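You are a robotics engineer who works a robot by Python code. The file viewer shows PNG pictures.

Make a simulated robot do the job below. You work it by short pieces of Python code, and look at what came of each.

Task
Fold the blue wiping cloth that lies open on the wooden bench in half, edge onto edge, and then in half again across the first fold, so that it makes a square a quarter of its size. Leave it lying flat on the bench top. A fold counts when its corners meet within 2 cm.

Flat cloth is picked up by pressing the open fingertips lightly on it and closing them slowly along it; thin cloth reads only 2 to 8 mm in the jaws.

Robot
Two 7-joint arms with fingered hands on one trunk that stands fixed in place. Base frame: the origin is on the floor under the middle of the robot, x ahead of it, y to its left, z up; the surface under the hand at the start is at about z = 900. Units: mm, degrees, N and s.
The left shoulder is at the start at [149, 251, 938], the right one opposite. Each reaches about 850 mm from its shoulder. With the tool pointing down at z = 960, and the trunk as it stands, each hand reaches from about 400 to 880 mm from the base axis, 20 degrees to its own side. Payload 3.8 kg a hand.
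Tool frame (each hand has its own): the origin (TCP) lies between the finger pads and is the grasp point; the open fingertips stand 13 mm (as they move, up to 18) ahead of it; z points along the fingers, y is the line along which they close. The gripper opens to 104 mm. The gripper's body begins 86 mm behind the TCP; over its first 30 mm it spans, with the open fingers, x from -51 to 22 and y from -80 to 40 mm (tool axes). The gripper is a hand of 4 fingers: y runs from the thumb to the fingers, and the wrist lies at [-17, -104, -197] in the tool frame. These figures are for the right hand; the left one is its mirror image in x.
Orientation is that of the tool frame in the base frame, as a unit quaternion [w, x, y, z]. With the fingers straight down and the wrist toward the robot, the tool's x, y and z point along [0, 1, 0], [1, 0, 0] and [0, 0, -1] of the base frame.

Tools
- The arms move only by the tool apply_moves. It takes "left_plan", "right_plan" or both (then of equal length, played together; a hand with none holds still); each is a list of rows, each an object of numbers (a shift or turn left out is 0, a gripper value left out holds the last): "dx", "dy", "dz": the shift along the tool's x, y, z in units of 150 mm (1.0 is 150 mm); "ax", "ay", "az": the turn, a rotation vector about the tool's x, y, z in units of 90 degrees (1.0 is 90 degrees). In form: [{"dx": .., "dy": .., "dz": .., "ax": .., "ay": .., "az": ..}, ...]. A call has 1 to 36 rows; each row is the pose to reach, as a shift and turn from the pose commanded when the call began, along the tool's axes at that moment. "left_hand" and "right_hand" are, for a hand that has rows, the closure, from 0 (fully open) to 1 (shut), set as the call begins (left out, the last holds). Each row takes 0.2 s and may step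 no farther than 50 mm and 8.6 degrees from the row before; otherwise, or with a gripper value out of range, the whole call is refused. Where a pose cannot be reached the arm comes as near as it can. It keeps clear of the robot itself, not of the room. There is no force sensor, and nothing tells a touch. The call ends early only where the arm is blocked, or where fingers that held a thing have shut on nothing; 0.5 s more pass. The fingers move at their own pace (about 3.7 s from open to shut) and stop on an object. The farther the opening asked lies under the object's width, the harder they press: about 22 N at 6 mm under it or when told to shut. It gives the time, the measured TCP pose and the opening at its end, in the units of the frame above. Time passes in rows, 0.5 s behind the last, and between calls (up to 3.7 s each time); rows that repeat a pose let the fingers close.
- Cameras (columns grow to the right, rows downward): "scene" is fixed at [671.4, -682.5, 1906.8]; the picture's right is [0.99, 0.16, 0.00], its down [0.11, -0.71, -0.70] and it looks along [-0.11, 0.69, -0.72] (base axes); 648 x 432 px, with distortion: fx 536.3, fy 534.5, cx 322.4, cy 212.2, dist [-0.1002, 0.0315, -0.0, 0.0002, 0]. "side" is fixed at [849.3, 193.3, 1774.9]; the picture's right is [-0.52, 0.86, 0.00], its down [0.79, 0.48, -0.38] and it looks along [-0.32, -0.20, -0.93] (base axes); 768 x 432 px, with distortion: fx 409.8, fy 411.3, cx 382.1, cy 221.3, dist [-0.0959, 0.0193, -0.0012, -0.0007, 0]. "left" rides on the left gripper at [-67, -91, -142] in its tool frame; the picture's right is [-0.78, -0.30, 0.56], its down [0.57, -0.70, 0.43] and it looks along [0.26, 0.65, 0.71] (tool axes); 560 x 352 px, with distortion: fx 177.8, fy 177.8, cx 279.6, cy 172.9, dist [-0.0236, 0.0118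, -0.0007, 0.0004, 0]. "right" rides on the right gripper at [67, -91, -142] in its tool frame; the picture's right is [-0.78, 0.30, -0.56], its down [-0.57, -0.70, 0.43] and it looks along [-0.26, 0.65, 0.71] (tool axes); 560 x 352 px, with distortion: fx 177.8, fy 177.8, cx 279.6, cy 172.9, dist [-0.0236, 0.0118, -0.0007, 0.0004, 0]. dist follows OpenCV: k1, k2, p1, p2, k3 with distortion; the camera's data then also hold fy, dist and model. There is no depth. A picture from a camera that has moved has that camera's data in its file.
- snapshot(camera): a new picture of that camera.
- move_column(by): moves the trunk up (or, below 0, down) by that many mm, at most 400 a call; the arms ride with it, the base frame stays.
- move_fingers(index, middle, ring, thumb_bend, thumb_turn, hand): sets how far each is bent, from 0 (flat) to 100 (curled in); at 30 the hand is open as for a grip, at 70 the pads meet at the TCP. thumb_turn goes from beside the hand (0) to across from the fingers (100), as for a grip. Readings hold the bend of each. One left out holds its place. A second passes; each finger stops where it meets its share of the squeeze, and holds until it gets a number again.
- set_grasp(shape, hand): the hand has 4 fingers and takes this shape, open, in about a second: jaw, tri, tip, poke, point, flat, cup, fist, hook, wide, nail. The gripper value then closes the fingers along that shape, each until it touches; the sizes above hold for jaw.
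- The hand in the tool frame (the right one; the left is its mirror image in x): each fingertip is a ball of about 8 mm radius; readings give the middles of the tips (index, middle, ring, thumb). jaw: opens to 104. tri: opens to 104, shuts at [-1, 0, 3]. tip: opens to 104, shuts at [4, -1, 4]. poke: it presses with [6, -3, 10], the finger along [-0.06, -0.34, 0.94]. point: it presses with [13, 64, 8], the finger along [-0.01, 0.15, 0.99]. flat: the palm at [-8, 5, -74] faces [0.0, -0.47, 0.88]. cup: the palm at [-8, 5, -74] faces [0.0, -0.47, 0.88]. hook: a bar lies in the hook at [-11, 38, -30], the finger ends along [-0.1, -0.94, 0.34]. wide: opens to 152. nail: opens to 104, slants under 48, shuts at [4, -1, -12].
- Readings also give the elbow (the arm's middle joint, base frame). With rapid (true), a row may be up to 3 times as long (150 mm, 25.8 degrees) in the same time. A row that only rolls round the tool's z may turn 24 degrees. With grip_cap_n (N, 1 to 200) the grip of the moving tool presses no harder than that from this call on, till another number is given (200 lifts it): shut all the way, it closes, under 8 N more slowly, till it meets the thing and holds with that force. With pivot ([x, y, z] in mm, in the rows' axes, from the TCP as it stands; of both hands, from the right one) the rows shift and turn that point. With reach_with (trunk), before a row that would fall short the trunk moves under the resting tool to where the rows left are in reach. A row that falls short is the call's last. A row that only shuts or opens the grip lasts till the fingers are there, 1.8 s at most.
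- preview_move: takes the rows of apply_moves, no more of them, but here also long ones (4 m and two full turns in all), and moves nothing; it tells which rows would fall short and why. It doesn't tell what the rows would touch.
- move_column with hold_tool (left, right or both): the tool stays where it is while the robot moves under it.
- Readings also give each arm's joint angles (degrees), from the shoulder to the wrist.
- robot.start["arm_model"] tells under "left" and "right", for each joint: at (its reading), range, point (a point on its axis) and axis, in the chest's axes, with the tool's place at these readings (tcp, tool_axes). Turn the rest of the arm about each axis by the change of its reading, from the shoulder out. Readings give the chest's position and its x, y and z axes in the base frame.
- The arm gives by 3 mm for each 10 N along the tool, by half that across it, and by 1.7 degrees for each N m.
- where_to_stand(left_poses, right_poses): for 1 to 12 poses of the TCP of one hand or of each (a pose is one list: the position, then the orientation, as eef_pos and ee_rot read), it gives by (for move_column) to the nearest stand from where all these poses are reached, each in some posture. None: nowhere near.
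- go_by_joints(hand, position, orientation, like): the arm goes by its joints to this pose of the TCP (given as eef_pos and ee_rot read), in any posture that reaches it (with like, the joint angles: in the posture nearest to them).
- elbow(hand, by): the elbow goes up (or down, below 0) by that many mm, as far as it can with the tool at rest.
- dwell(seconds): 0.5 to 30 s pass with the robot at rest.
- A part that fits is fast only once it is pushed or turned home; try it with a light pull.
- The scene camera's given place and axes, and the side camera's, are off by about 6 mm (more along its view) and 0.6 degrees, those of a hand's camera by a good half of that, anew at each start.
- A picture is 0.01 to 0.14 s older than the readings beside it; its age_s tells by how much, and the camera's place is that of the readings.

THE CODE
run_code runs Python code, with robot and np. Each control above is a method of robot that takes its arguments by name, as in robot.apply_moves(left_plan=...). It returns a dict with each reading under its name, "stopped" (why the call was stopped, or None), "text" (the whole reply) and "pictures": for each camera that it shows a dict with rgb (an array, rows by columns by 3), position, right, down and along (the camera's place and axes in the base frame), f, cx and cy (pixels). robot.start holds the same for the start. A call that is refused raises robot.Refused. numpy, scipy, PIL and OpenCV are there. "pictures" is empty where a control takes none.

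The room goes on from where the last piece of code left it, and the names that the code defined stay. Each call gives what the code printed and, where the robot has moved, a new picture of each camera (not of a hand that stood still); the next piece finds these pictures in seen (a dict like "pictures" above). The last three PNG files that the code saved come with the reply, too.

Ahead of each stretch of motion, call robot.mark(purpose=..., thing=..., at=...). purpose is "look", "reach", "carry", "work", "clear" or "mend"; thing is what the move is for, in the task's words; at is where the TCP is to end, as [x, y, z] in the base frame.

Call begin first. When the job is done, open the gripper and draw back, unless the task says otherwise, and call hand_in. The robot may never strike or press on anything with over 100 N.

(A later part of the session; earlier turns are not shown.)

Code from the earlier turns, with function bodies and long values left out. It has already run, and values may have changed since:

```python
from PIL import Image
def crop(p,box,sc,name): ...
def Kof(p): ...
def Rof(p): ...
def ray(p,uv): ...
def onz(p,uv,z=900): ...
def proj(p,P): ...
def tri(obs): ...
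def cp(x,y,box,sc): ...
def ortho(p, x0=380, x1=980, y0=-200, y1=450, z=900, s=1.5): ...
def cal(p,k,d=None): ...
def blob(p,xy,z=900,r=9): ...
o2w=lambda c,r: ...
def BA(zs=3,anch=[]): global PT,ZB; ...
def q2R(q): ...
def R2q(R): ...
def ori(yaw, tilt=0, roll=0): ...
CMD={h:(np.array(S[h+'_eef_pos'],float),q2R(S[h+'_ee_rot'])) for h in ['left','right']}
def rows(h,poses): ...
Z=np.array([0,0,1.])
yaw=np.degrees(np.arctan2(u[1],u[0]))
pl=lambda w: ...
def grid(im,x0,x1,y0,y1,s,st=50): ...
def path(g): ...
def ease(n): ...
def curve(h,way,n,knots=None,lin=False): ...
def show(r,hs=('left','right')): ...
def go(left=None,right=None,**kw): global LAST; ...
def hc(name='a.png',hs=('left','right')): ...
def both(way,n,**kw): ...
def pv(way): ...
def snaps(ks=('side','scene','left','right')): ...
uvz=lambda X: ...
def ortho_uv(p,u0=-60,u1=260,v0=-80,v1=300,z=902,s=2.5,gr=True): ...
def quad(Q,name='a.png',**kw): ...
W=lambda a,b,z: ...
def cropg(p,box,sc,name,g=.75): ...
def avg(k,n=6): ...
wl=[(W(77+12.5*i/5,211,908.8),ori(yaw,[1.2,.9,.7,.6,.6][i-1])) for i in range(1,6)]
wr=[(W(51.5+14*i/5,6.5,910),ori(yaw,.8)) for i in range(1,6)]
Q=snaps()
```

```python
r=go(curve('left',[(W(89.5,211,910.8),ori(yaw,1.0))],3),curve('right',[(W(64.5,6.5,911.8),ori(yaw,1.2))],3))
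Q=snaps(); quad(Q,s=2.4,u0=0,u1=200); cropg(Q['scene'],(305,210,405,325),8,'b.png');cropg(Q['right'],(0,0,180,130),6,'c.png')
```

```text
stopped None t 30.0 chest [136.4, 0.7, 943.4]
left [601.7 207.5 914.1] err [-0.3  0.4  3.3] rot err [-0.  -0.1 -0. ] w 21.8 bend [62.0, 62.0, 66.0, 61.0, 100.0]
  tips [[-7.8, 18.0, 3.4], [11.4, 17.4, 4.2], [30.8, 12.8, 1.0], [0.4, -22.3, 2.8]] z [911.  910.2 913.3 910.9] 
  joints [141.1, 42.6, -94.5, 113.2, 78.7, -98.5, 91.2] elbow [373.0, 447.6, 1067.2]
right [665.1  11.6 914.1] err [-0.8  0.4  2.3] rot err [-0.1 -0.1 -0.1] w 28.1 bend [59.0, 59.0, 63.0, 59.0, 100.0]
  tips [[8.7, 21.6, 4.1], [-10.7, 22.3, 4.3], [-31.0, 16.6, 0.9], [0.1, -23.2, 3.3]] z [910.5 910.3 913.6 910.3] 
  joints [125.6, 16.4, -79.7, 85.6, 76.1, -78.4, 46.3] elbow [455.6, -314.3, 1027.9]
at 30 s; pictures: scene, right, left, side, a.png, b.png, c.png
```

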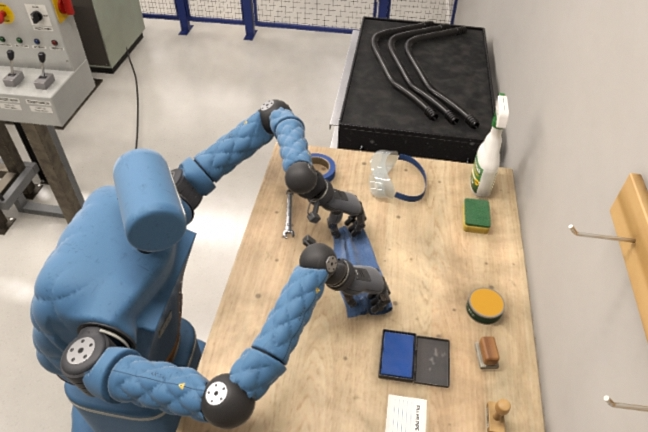

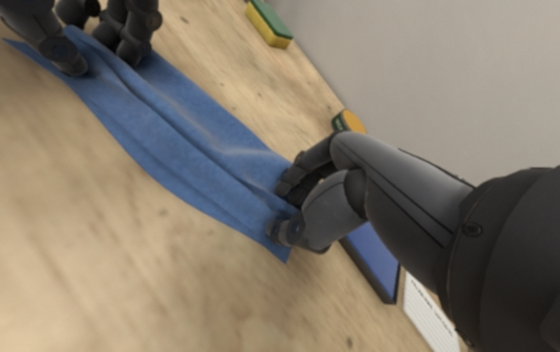

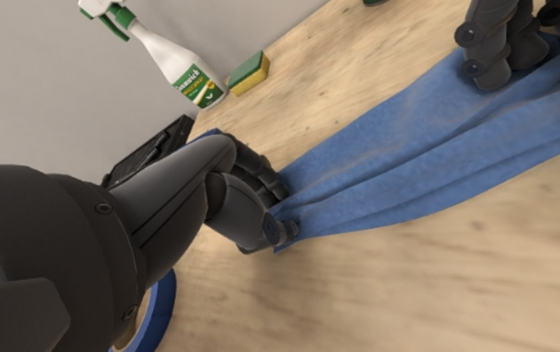

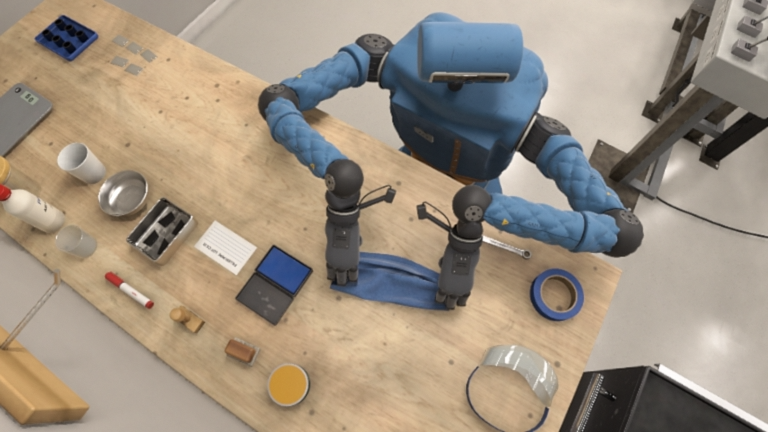

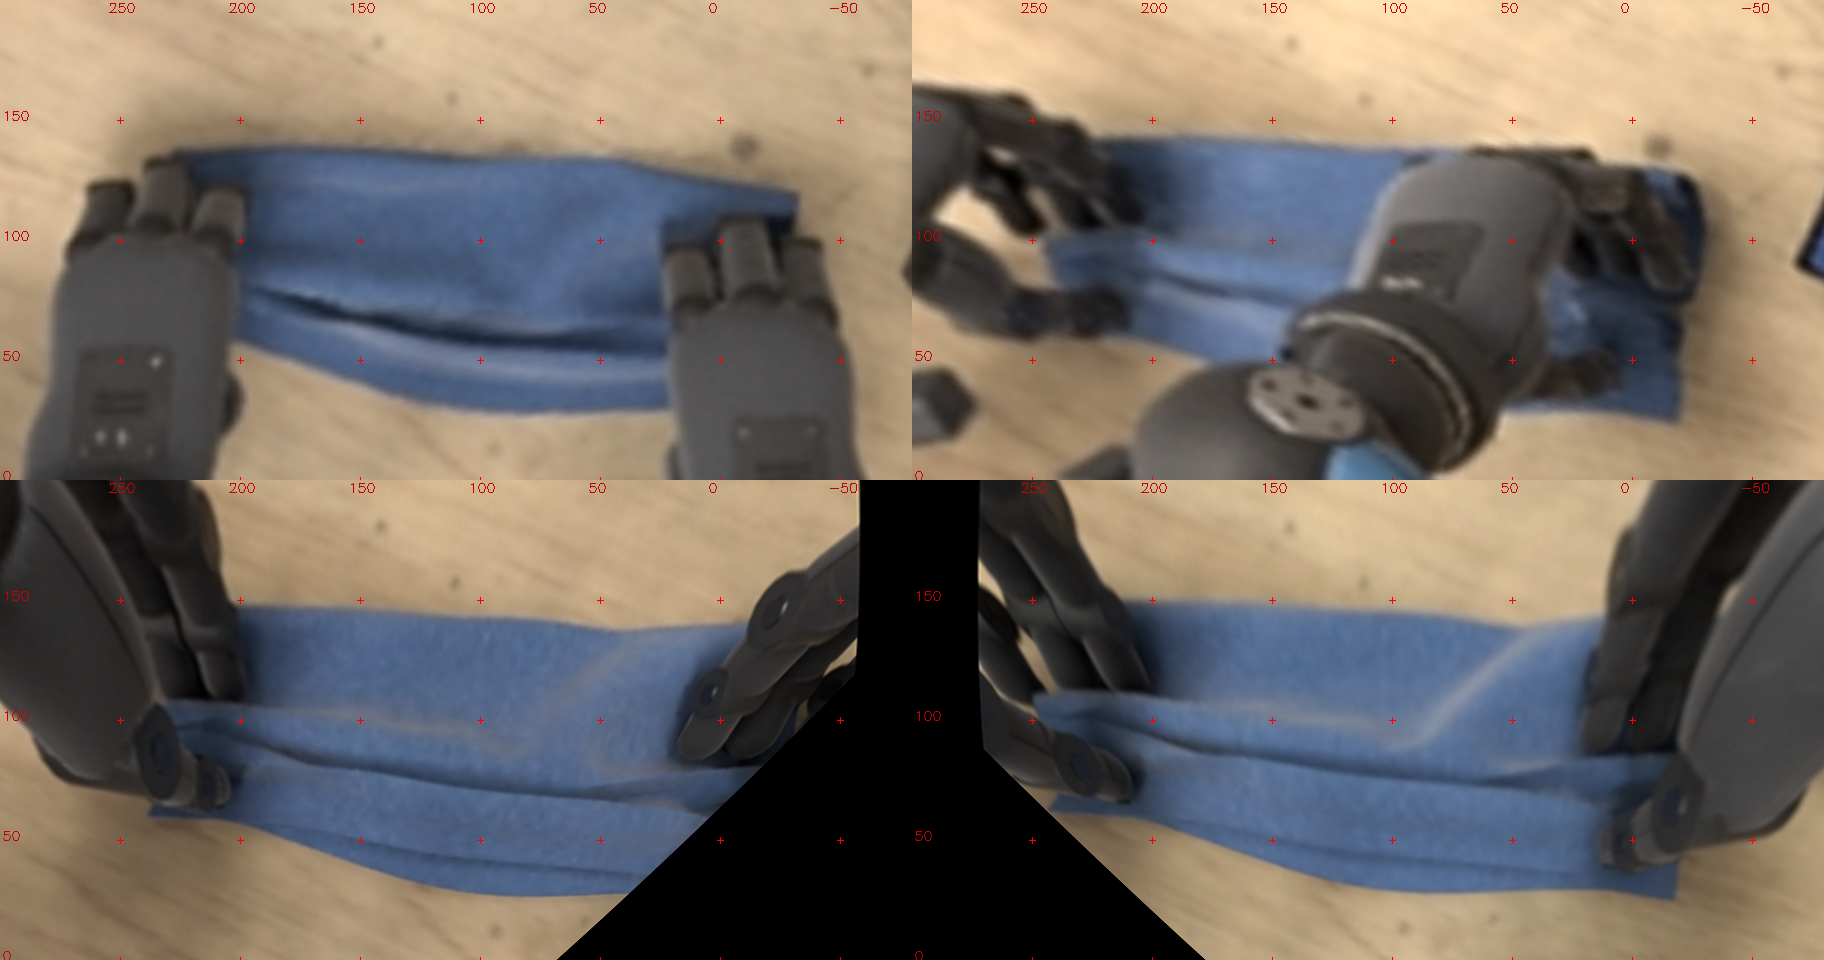

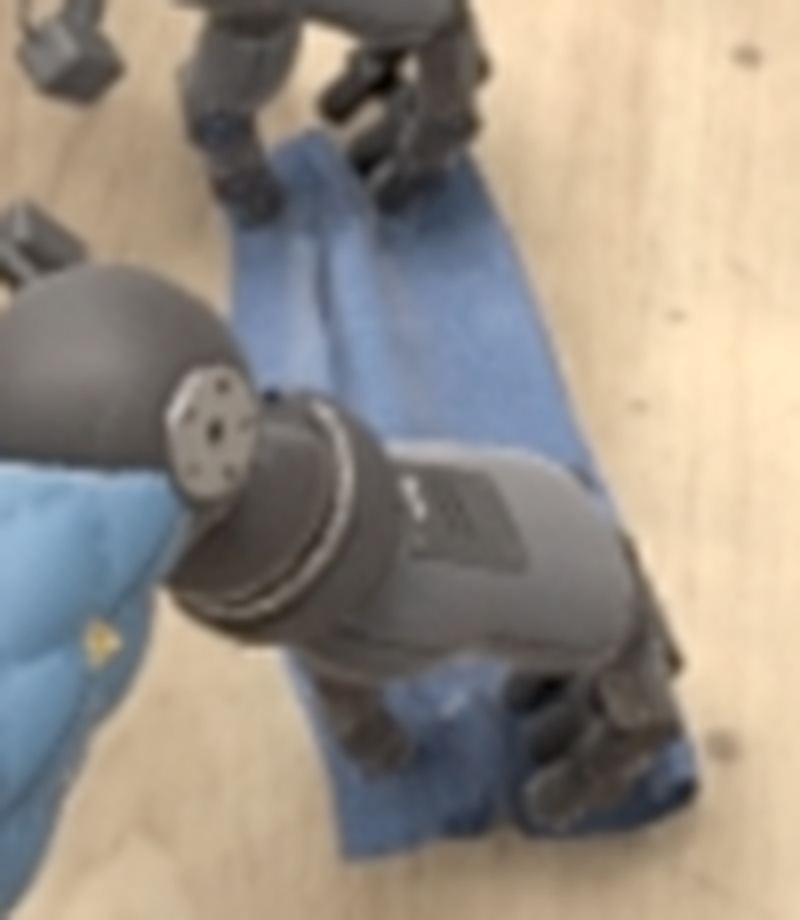

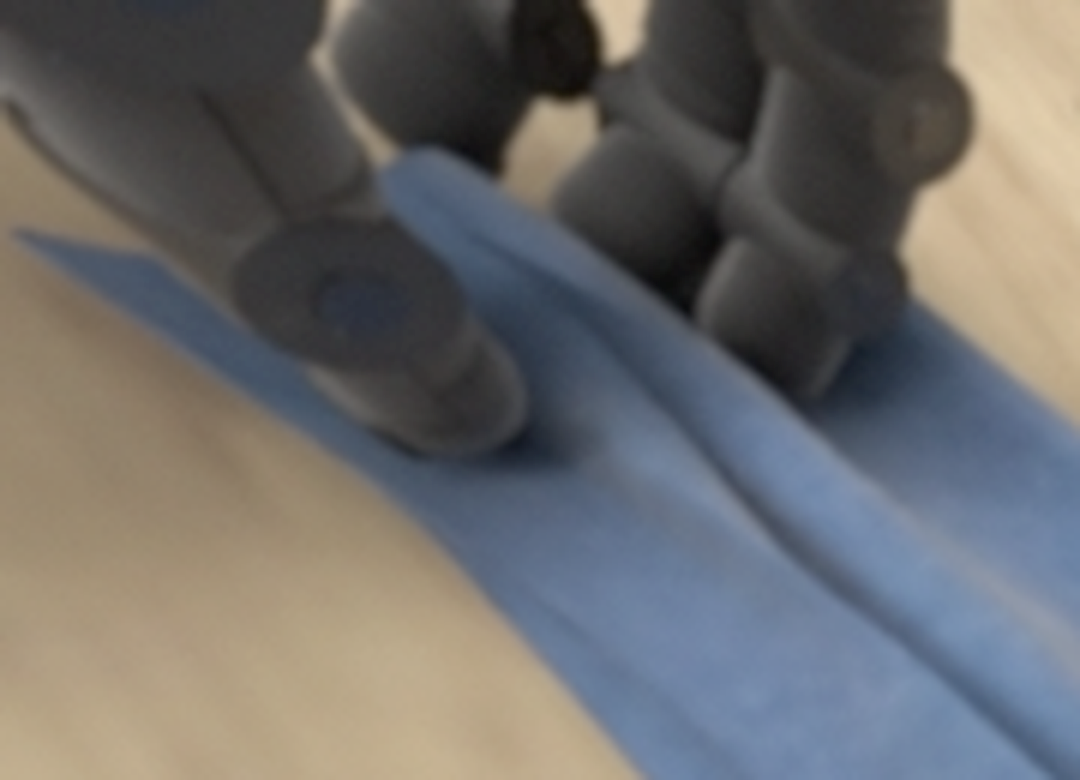

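```python
robot.mark(purpose='mend',thing='ridge in the blue wiping cloth',at=list(map(float,CMD['left'][0])))
r=robot.move_fingers(index=45,middle=45,ring=45,hand='left'); show(r); LAST=r
Q=snaps(); quad(Q,s=2.4,u0=0,u1=200); cropg(Q['scene'],(305,210,405,325),8,'b.png');cropg(Q['right'],(0,0,180,130),6,'c.png')
```

```text
stopped None t 31.4 chest [136.0, 0.6, 943.4]
left [601.2 207.3 914.1] err [-0.8  0.2  3.3] rot err [-0.  -0.2  0.1] w 48.1 bend [45.0, 45.0, 46.0, 56.0, 100.0]
  tips [[-9.9, 39.7, 3.7], [11.9, 40.2, 3.6], [33.0, 39.4, 0.3], [0.4, -22.3, 2.8]] z [911.2 911.2 914.4 910.9] 
  joints [141.0, 42.6, -94.5, 113.2, 78.7, -98.4, 91.2] elbow [373.0, 447.6, 1067.2]
right [664.6  11.6 914.2] err [-1.3  0.4  2.4] rot err [-0.1  0.1 -0. ] w 21.6 bend [62.0, 62.0, 66.0, 60.0, 100.0]
  tips [[7.8, 18.3, 3.7], [-10.6, 18.1, 4.8], [-31.0, 12.7, 0.4], [-0.2, -22.3, 2.7]] z [910.9 909.8 914.  911. ] 
  joints [125.6, 16.4, -79.7, 85.5, 76.2, -78.5, 46.3] elbow [455.6, -314.3, 1027.9]
at 31 s; pictures: scene, right, left, side, a.png, b.png, c.png
```

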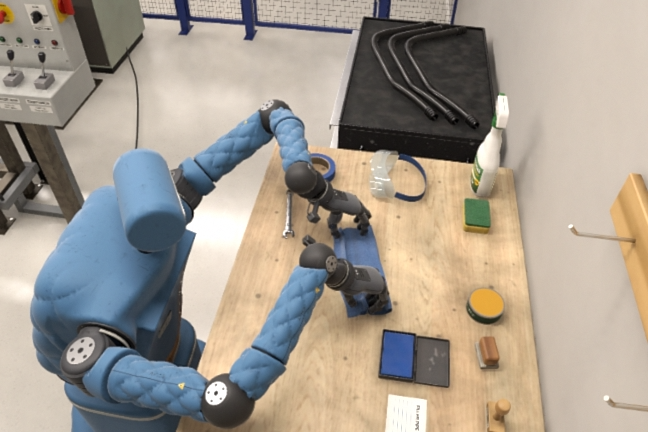

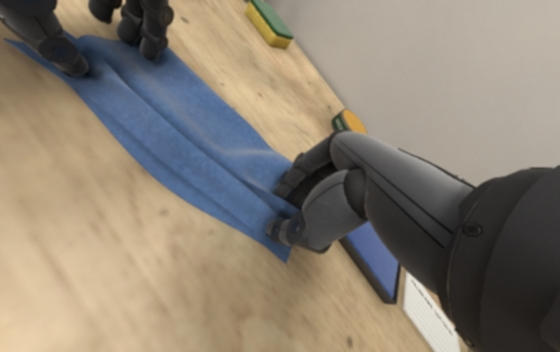

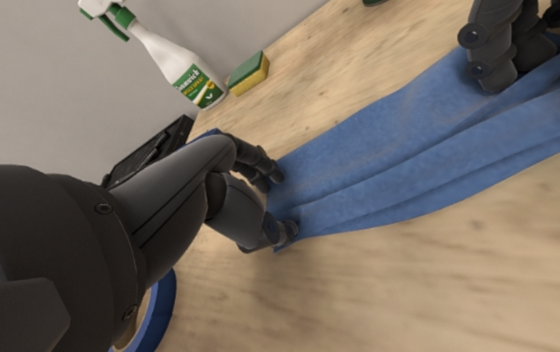

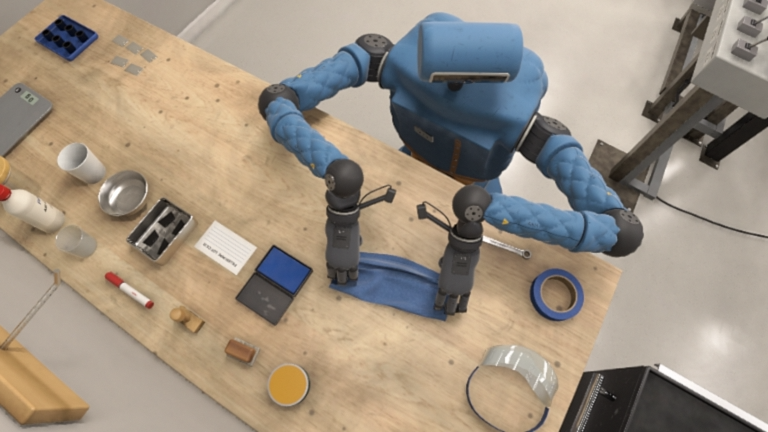

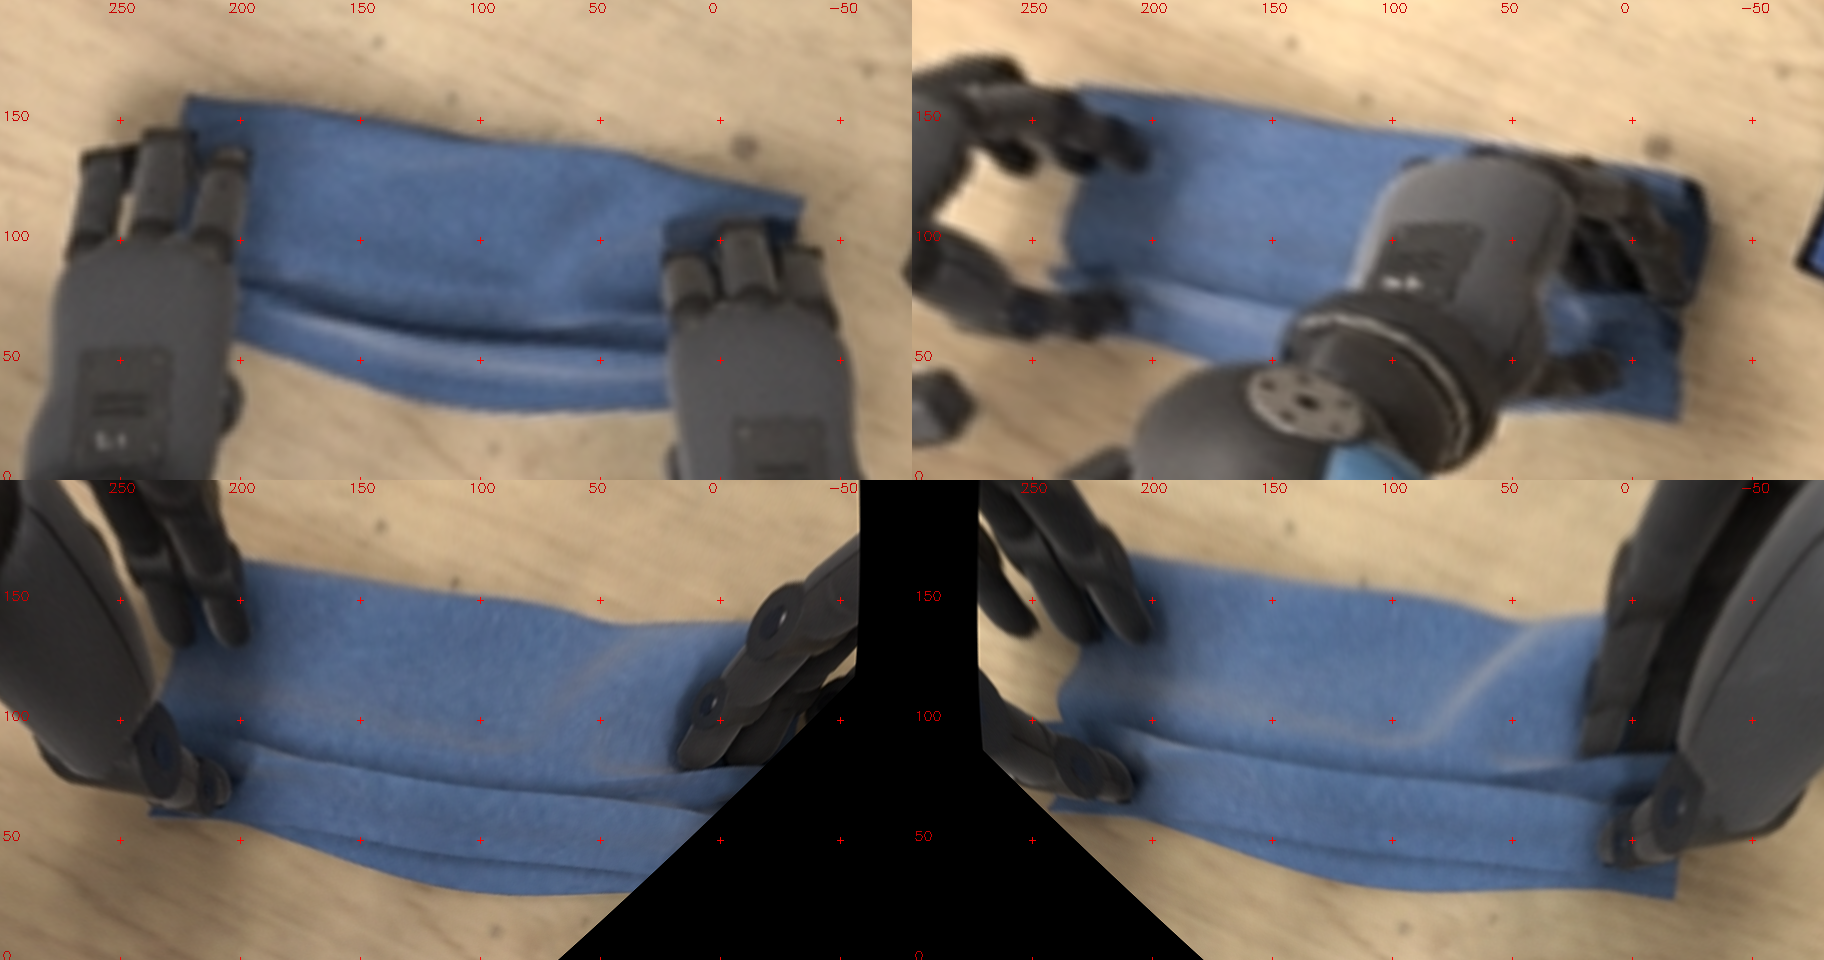

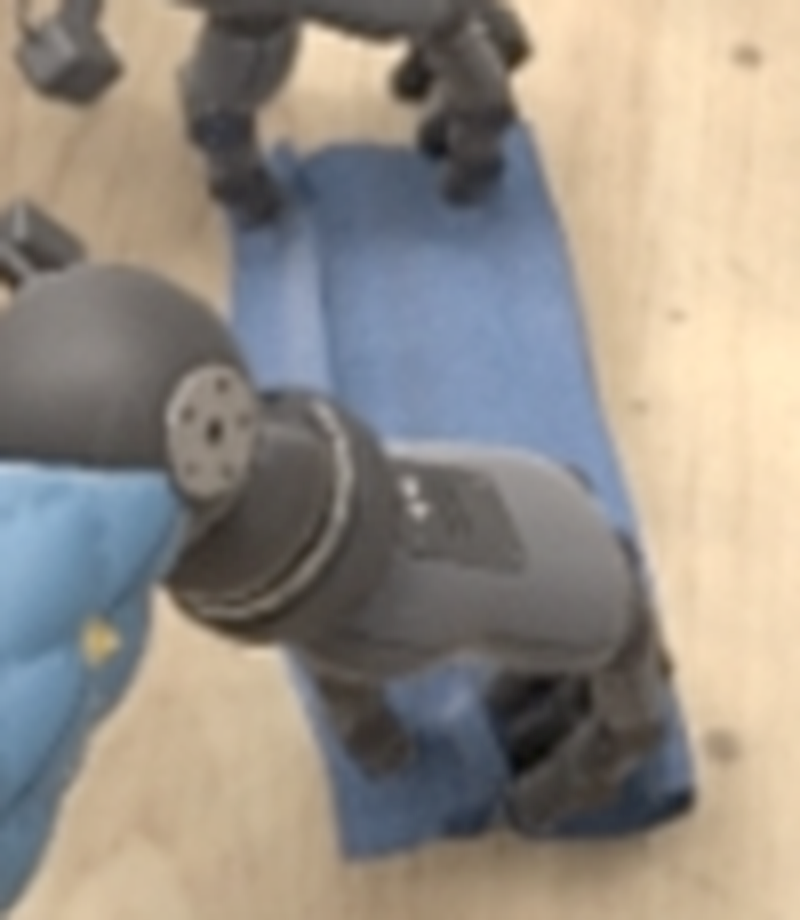

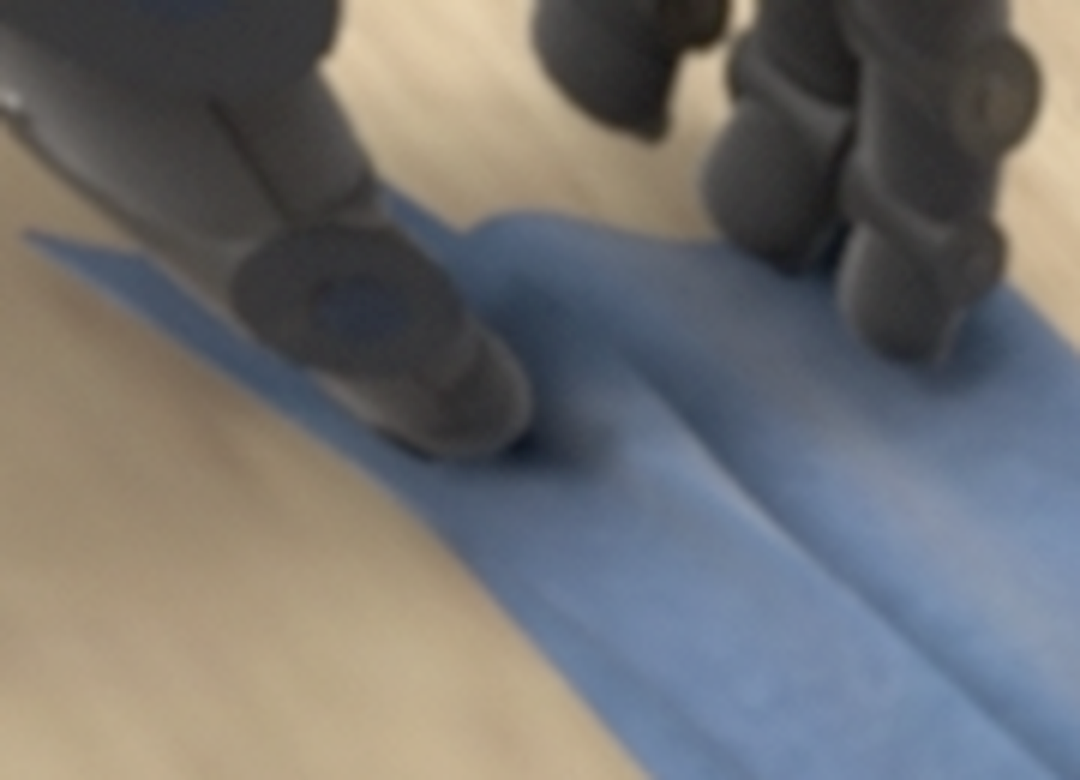

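```python
robot.mark(purpose='mend',thing='ridge in the blue wiping cloth',at=list(map(float,CMD['right'][0])))
r=robot.move_fingers(index=32,middle=32,ring=32,hand='right')
robot.mark(purpose='mend',thing='ridge in the blue wiping cloth',at=list(map(float,CMD['left'][0])))
r=robot.move_fingers(index=30,middle=30,ring=30,hand='left'); show(r); LAST=r
Q=snaps(); quad(Q,s=2.4,u0=0,u1=200); cropg(Q['scene'],(305,210,415,325),8,'b.png');cropg(Q['right'],(0,0,200,130),6,'c.png')
```

```text
stopped None t 34.1 chest [136.1, 0.6, 943.4]
left [601.2 207.3 914.2] err [-0.8  0.2  3.4] rot err [ 0.1 -0.1  0.1] w 59.1 bend [35.0, 30.0, 30.0, 48.0, 100.0]
  tips [[-11.6, 51.9, 5.5], [11.4, 60.2, 3.7], [34.6, 60.1, 0.3], [0.4, -22.3, 2.8]] z [909.5 911.4 914.8 911.1] 
  joints [141.0, 42.6, -94.5, 113.1, 78.8, -98.5, 91.2] elbow [373.0, 447.6, 1067.2]
right [664.8  11.5 914.2] err [-1.1  0.3  2.4] rot err [0.  0.1 0. ] w 59.9 bend [33.0, 32.0, 32.0, 49.0, 100.0]
  tips [[12.2, 55.0, 3.4], [-11.3, 57.4, 3.6], [-34.9, 57.1, 1.7], [0.4, -20.1, 2.9]] z [911.9 911.8 913.6 910.9] 
  joints [125.6, 16.4, -79.7, 85.6, 76.1, -78.5, 46.3] elbow [455.6, -314.3, 1027.9]
at 34 s; pictures: scene, right, left, side, a.png, b.png, c.png
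```

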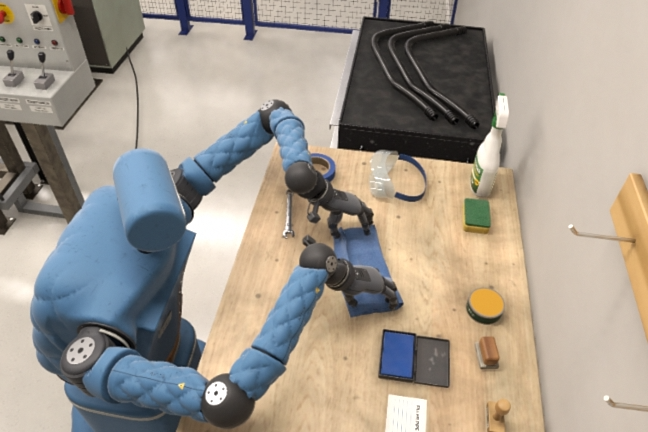

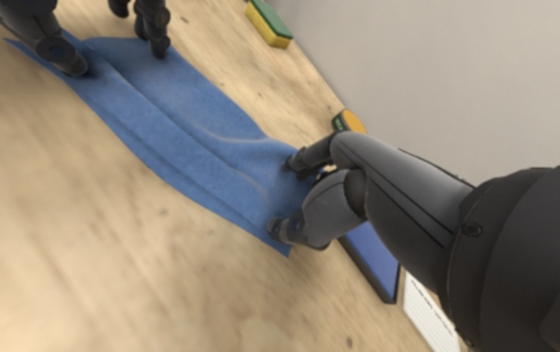

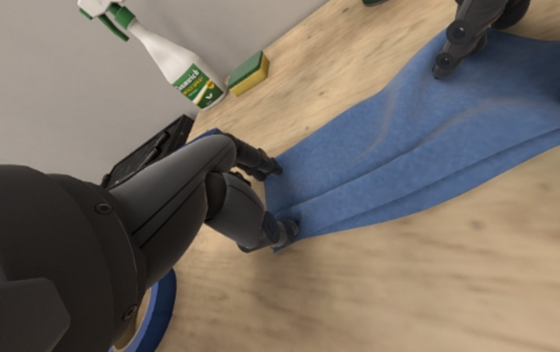

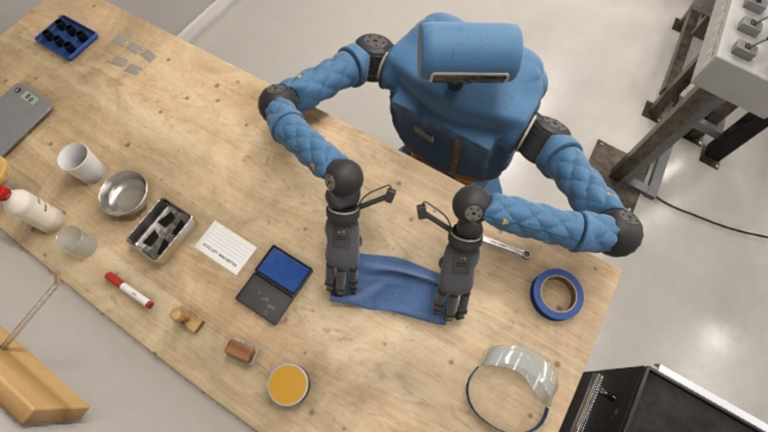

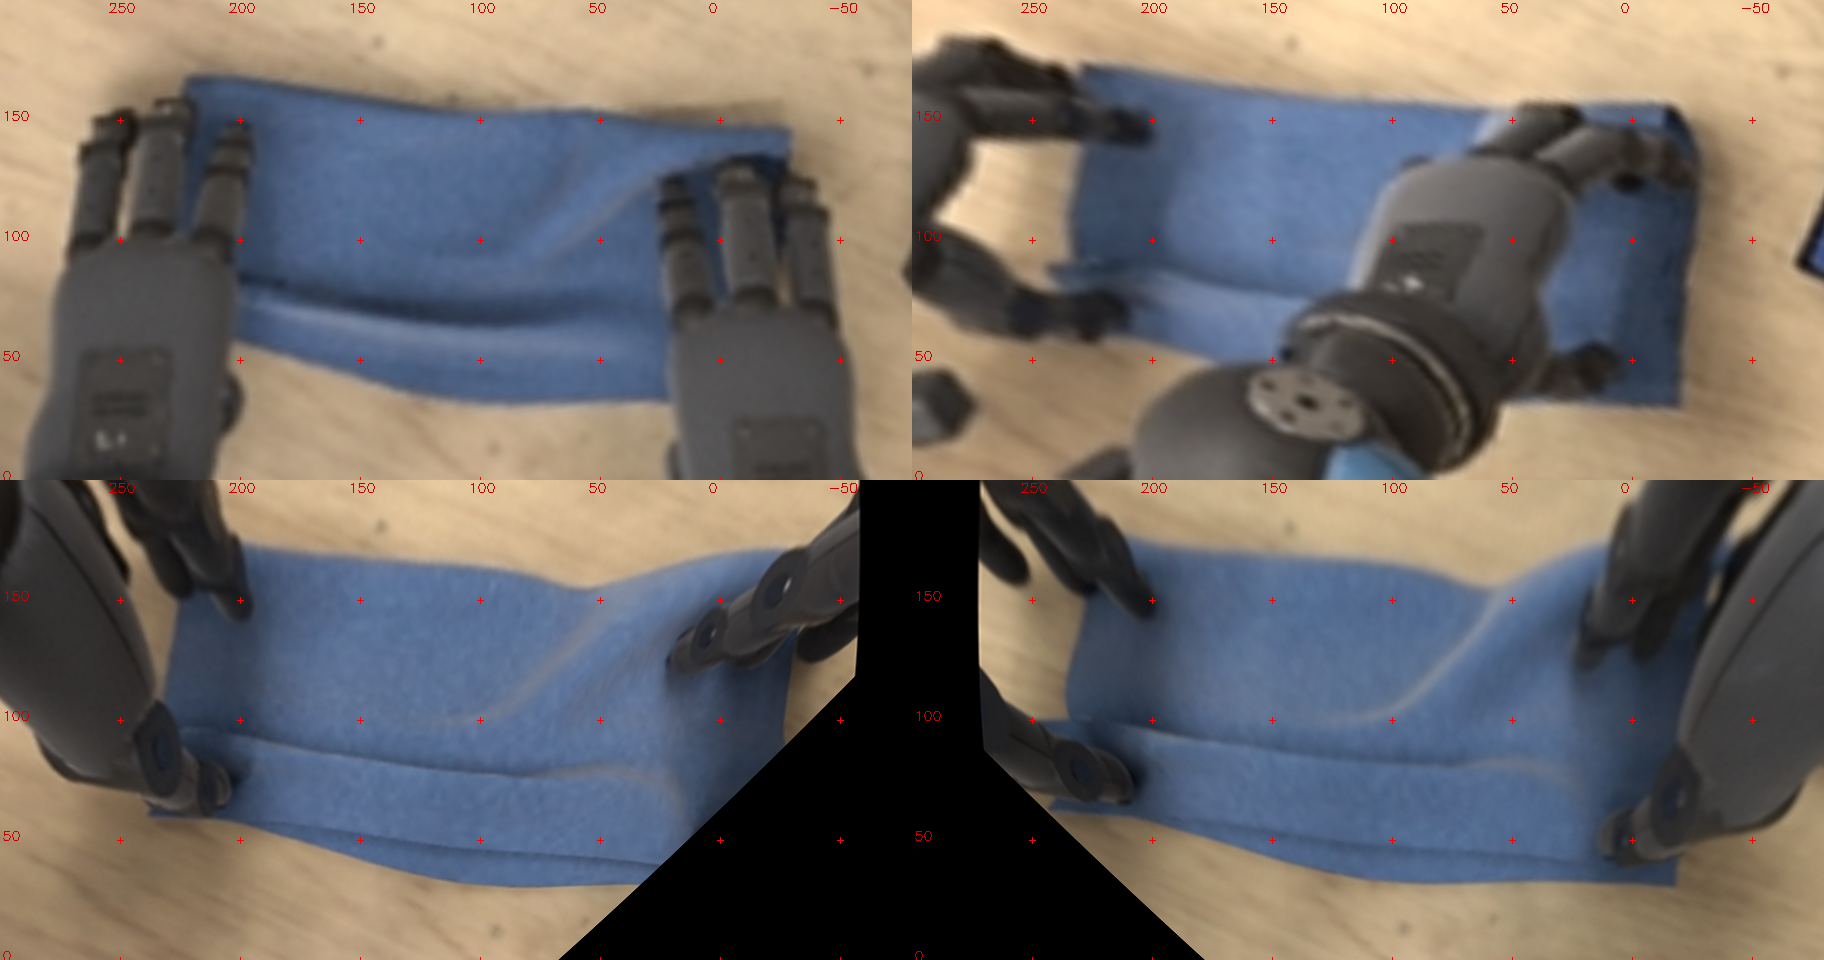

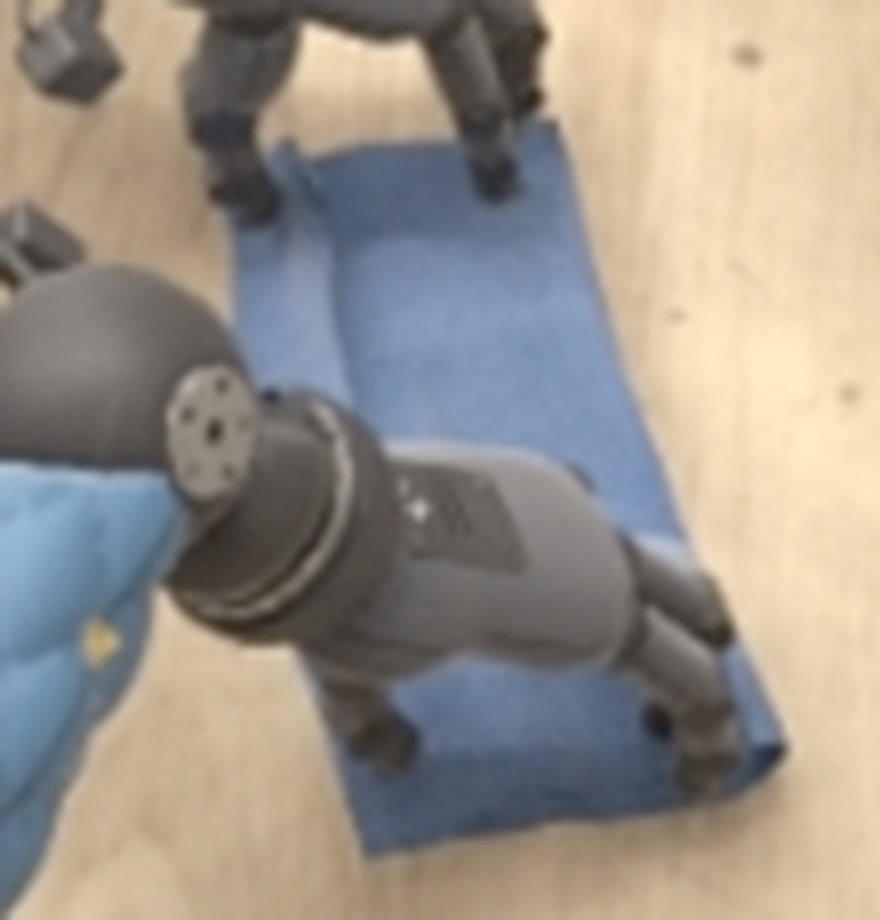

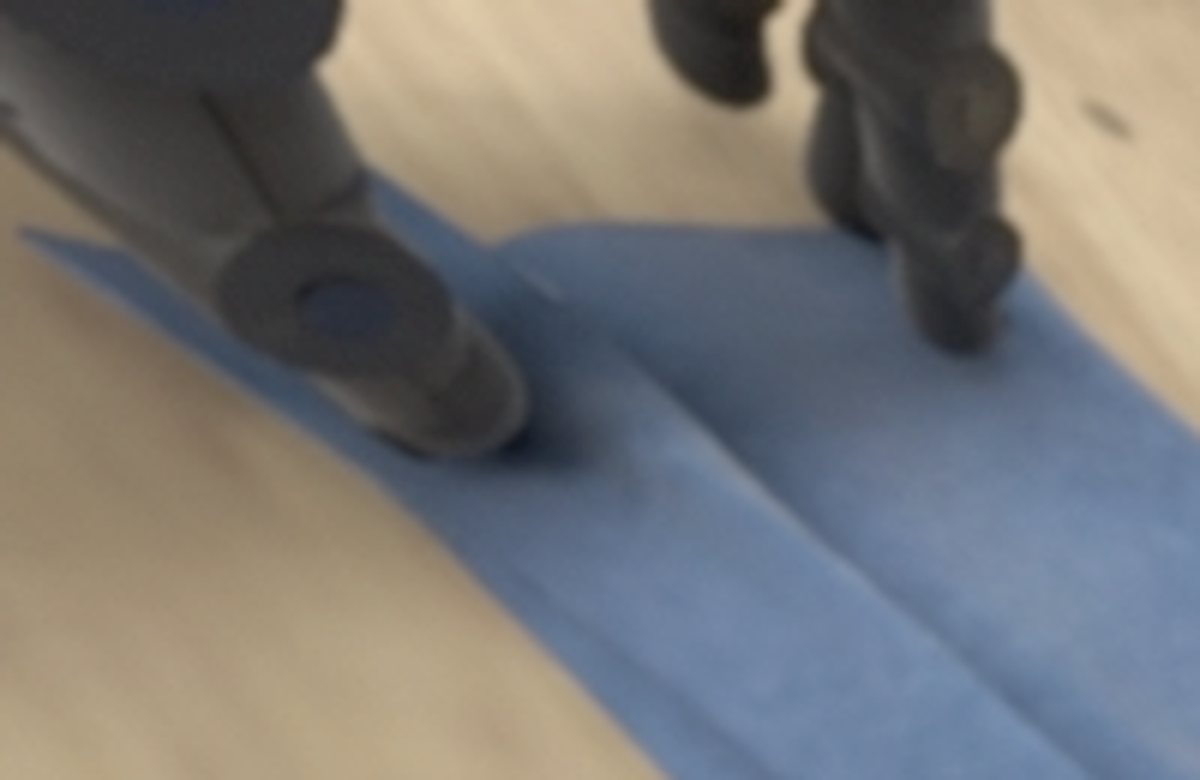

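```python
def rock(h,tilt,piv,dz=0):
    p,R=CMD[h]; c=p+R.apply(piv); R2=ori(yaw,tilt); return (c-R2.apply(piv)+dz*Z,R2)
pivL=np.array([0,-25,11.5]); pivR=np.array([0,-23,11.5])
r=go([rock('left',t,pivL) for t in (4,9,13)],[rock('right',t,pivR) for t in (4,9,13)])
r=robot.move_fingers(index=62,middle=62,ring=62,hand='left'); show(r); LAST=r
Q=snaps(); quad(Q,s=2.4,u0=0,u1=200); cropg(Q['scene'],(305,210,415,325),8,'b.png');cropg(Q['right'],(0,0,200,160),6,'c.png')
```

```text
stopped None t 35.2 chest [136.1, 0.6, 943.3]
left [599.8 206.8 917.8] err [0.5 1.  2.1] rot err [-0.   0.1  0.2] w 64.1 bend [31.0, 30.0, 30.0, 51.0, 100.0]
  tips [[-11.9, 57.7, 2.7], [11.4, 60.2, 3.7], [34.6, 60.1, 0.3], [0.2, -20.7, 3.1]] z [928.1 927.8 931.1 910.1] 
  joints [143.8, 42.1, -98.0, 122.0, 69.2, -99.8, 98.5] elbow [367.0, 445.9, 1074.6]
right [661.3   9.4 919.1] err [-1.9 -0.6  2.9] rot err [ 0.2 -0.3  0. ] w 59.1 bend [33.0, 32.0, 32.0, 49.0, 100.0]
  tips [[12.2, 55.0, 3.4], [-11.3, 57.4, 3.6], [-34.9, 57.1, 1.7], [0.0, -18.2, 2.9]] z [927.9 928.4 930.3 912.2] 
  joints [124.2, 22.0, -80.1, 98.3, 64.6, -72.9, 55.7] elbow [448.5, -345.7, 1017.6]
stopped None t 36.5 chest [136.2, 0.6, 943.3]
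left [599.3 206.6 917.7] err [0.  0.8 2. ] rot err [0.1 0.2 0.2] w 30.3 bend [55.0, 56.0, 60.0, 56.0, 100.0]
  tips [[-8.0, 23.8, 5.5], [11.1, 24.8, 4.7], [30.8, 19.9, 0.7], [-0.4, -19.5, 3.3]] z [917.6 918.7 921.6 910.1] 
  joints [143.9, 42.1, -98.0, 122.0, 69.3, -99.8, 98.6] elbow [367.2, 443.4, 1077.1]
right [661.4   9.3 919.1] err [-1.8 -0.7  2.9] rot err [ 0.3 -0.1 -0.1] w 59.1 bend [33.0, 32.0, 32.0, 49.0, 100.0]
  tips [[12.2, 55.0, 3.4], [-11.3, 57.4, 3.6], [-34.9, 57.1, 1.7], [0.0, -18.2, 2.9]] z [927.9 928.2 930.1 912.3] 
  joints [124.2, 22.0, -80.1, 98.3, 64.7, -72.9, 55.6] elbow [448.5, -345.7, 1017.6]
at 37 s; pictures: scene, right, left, side, a.png, b.png, c.png
```

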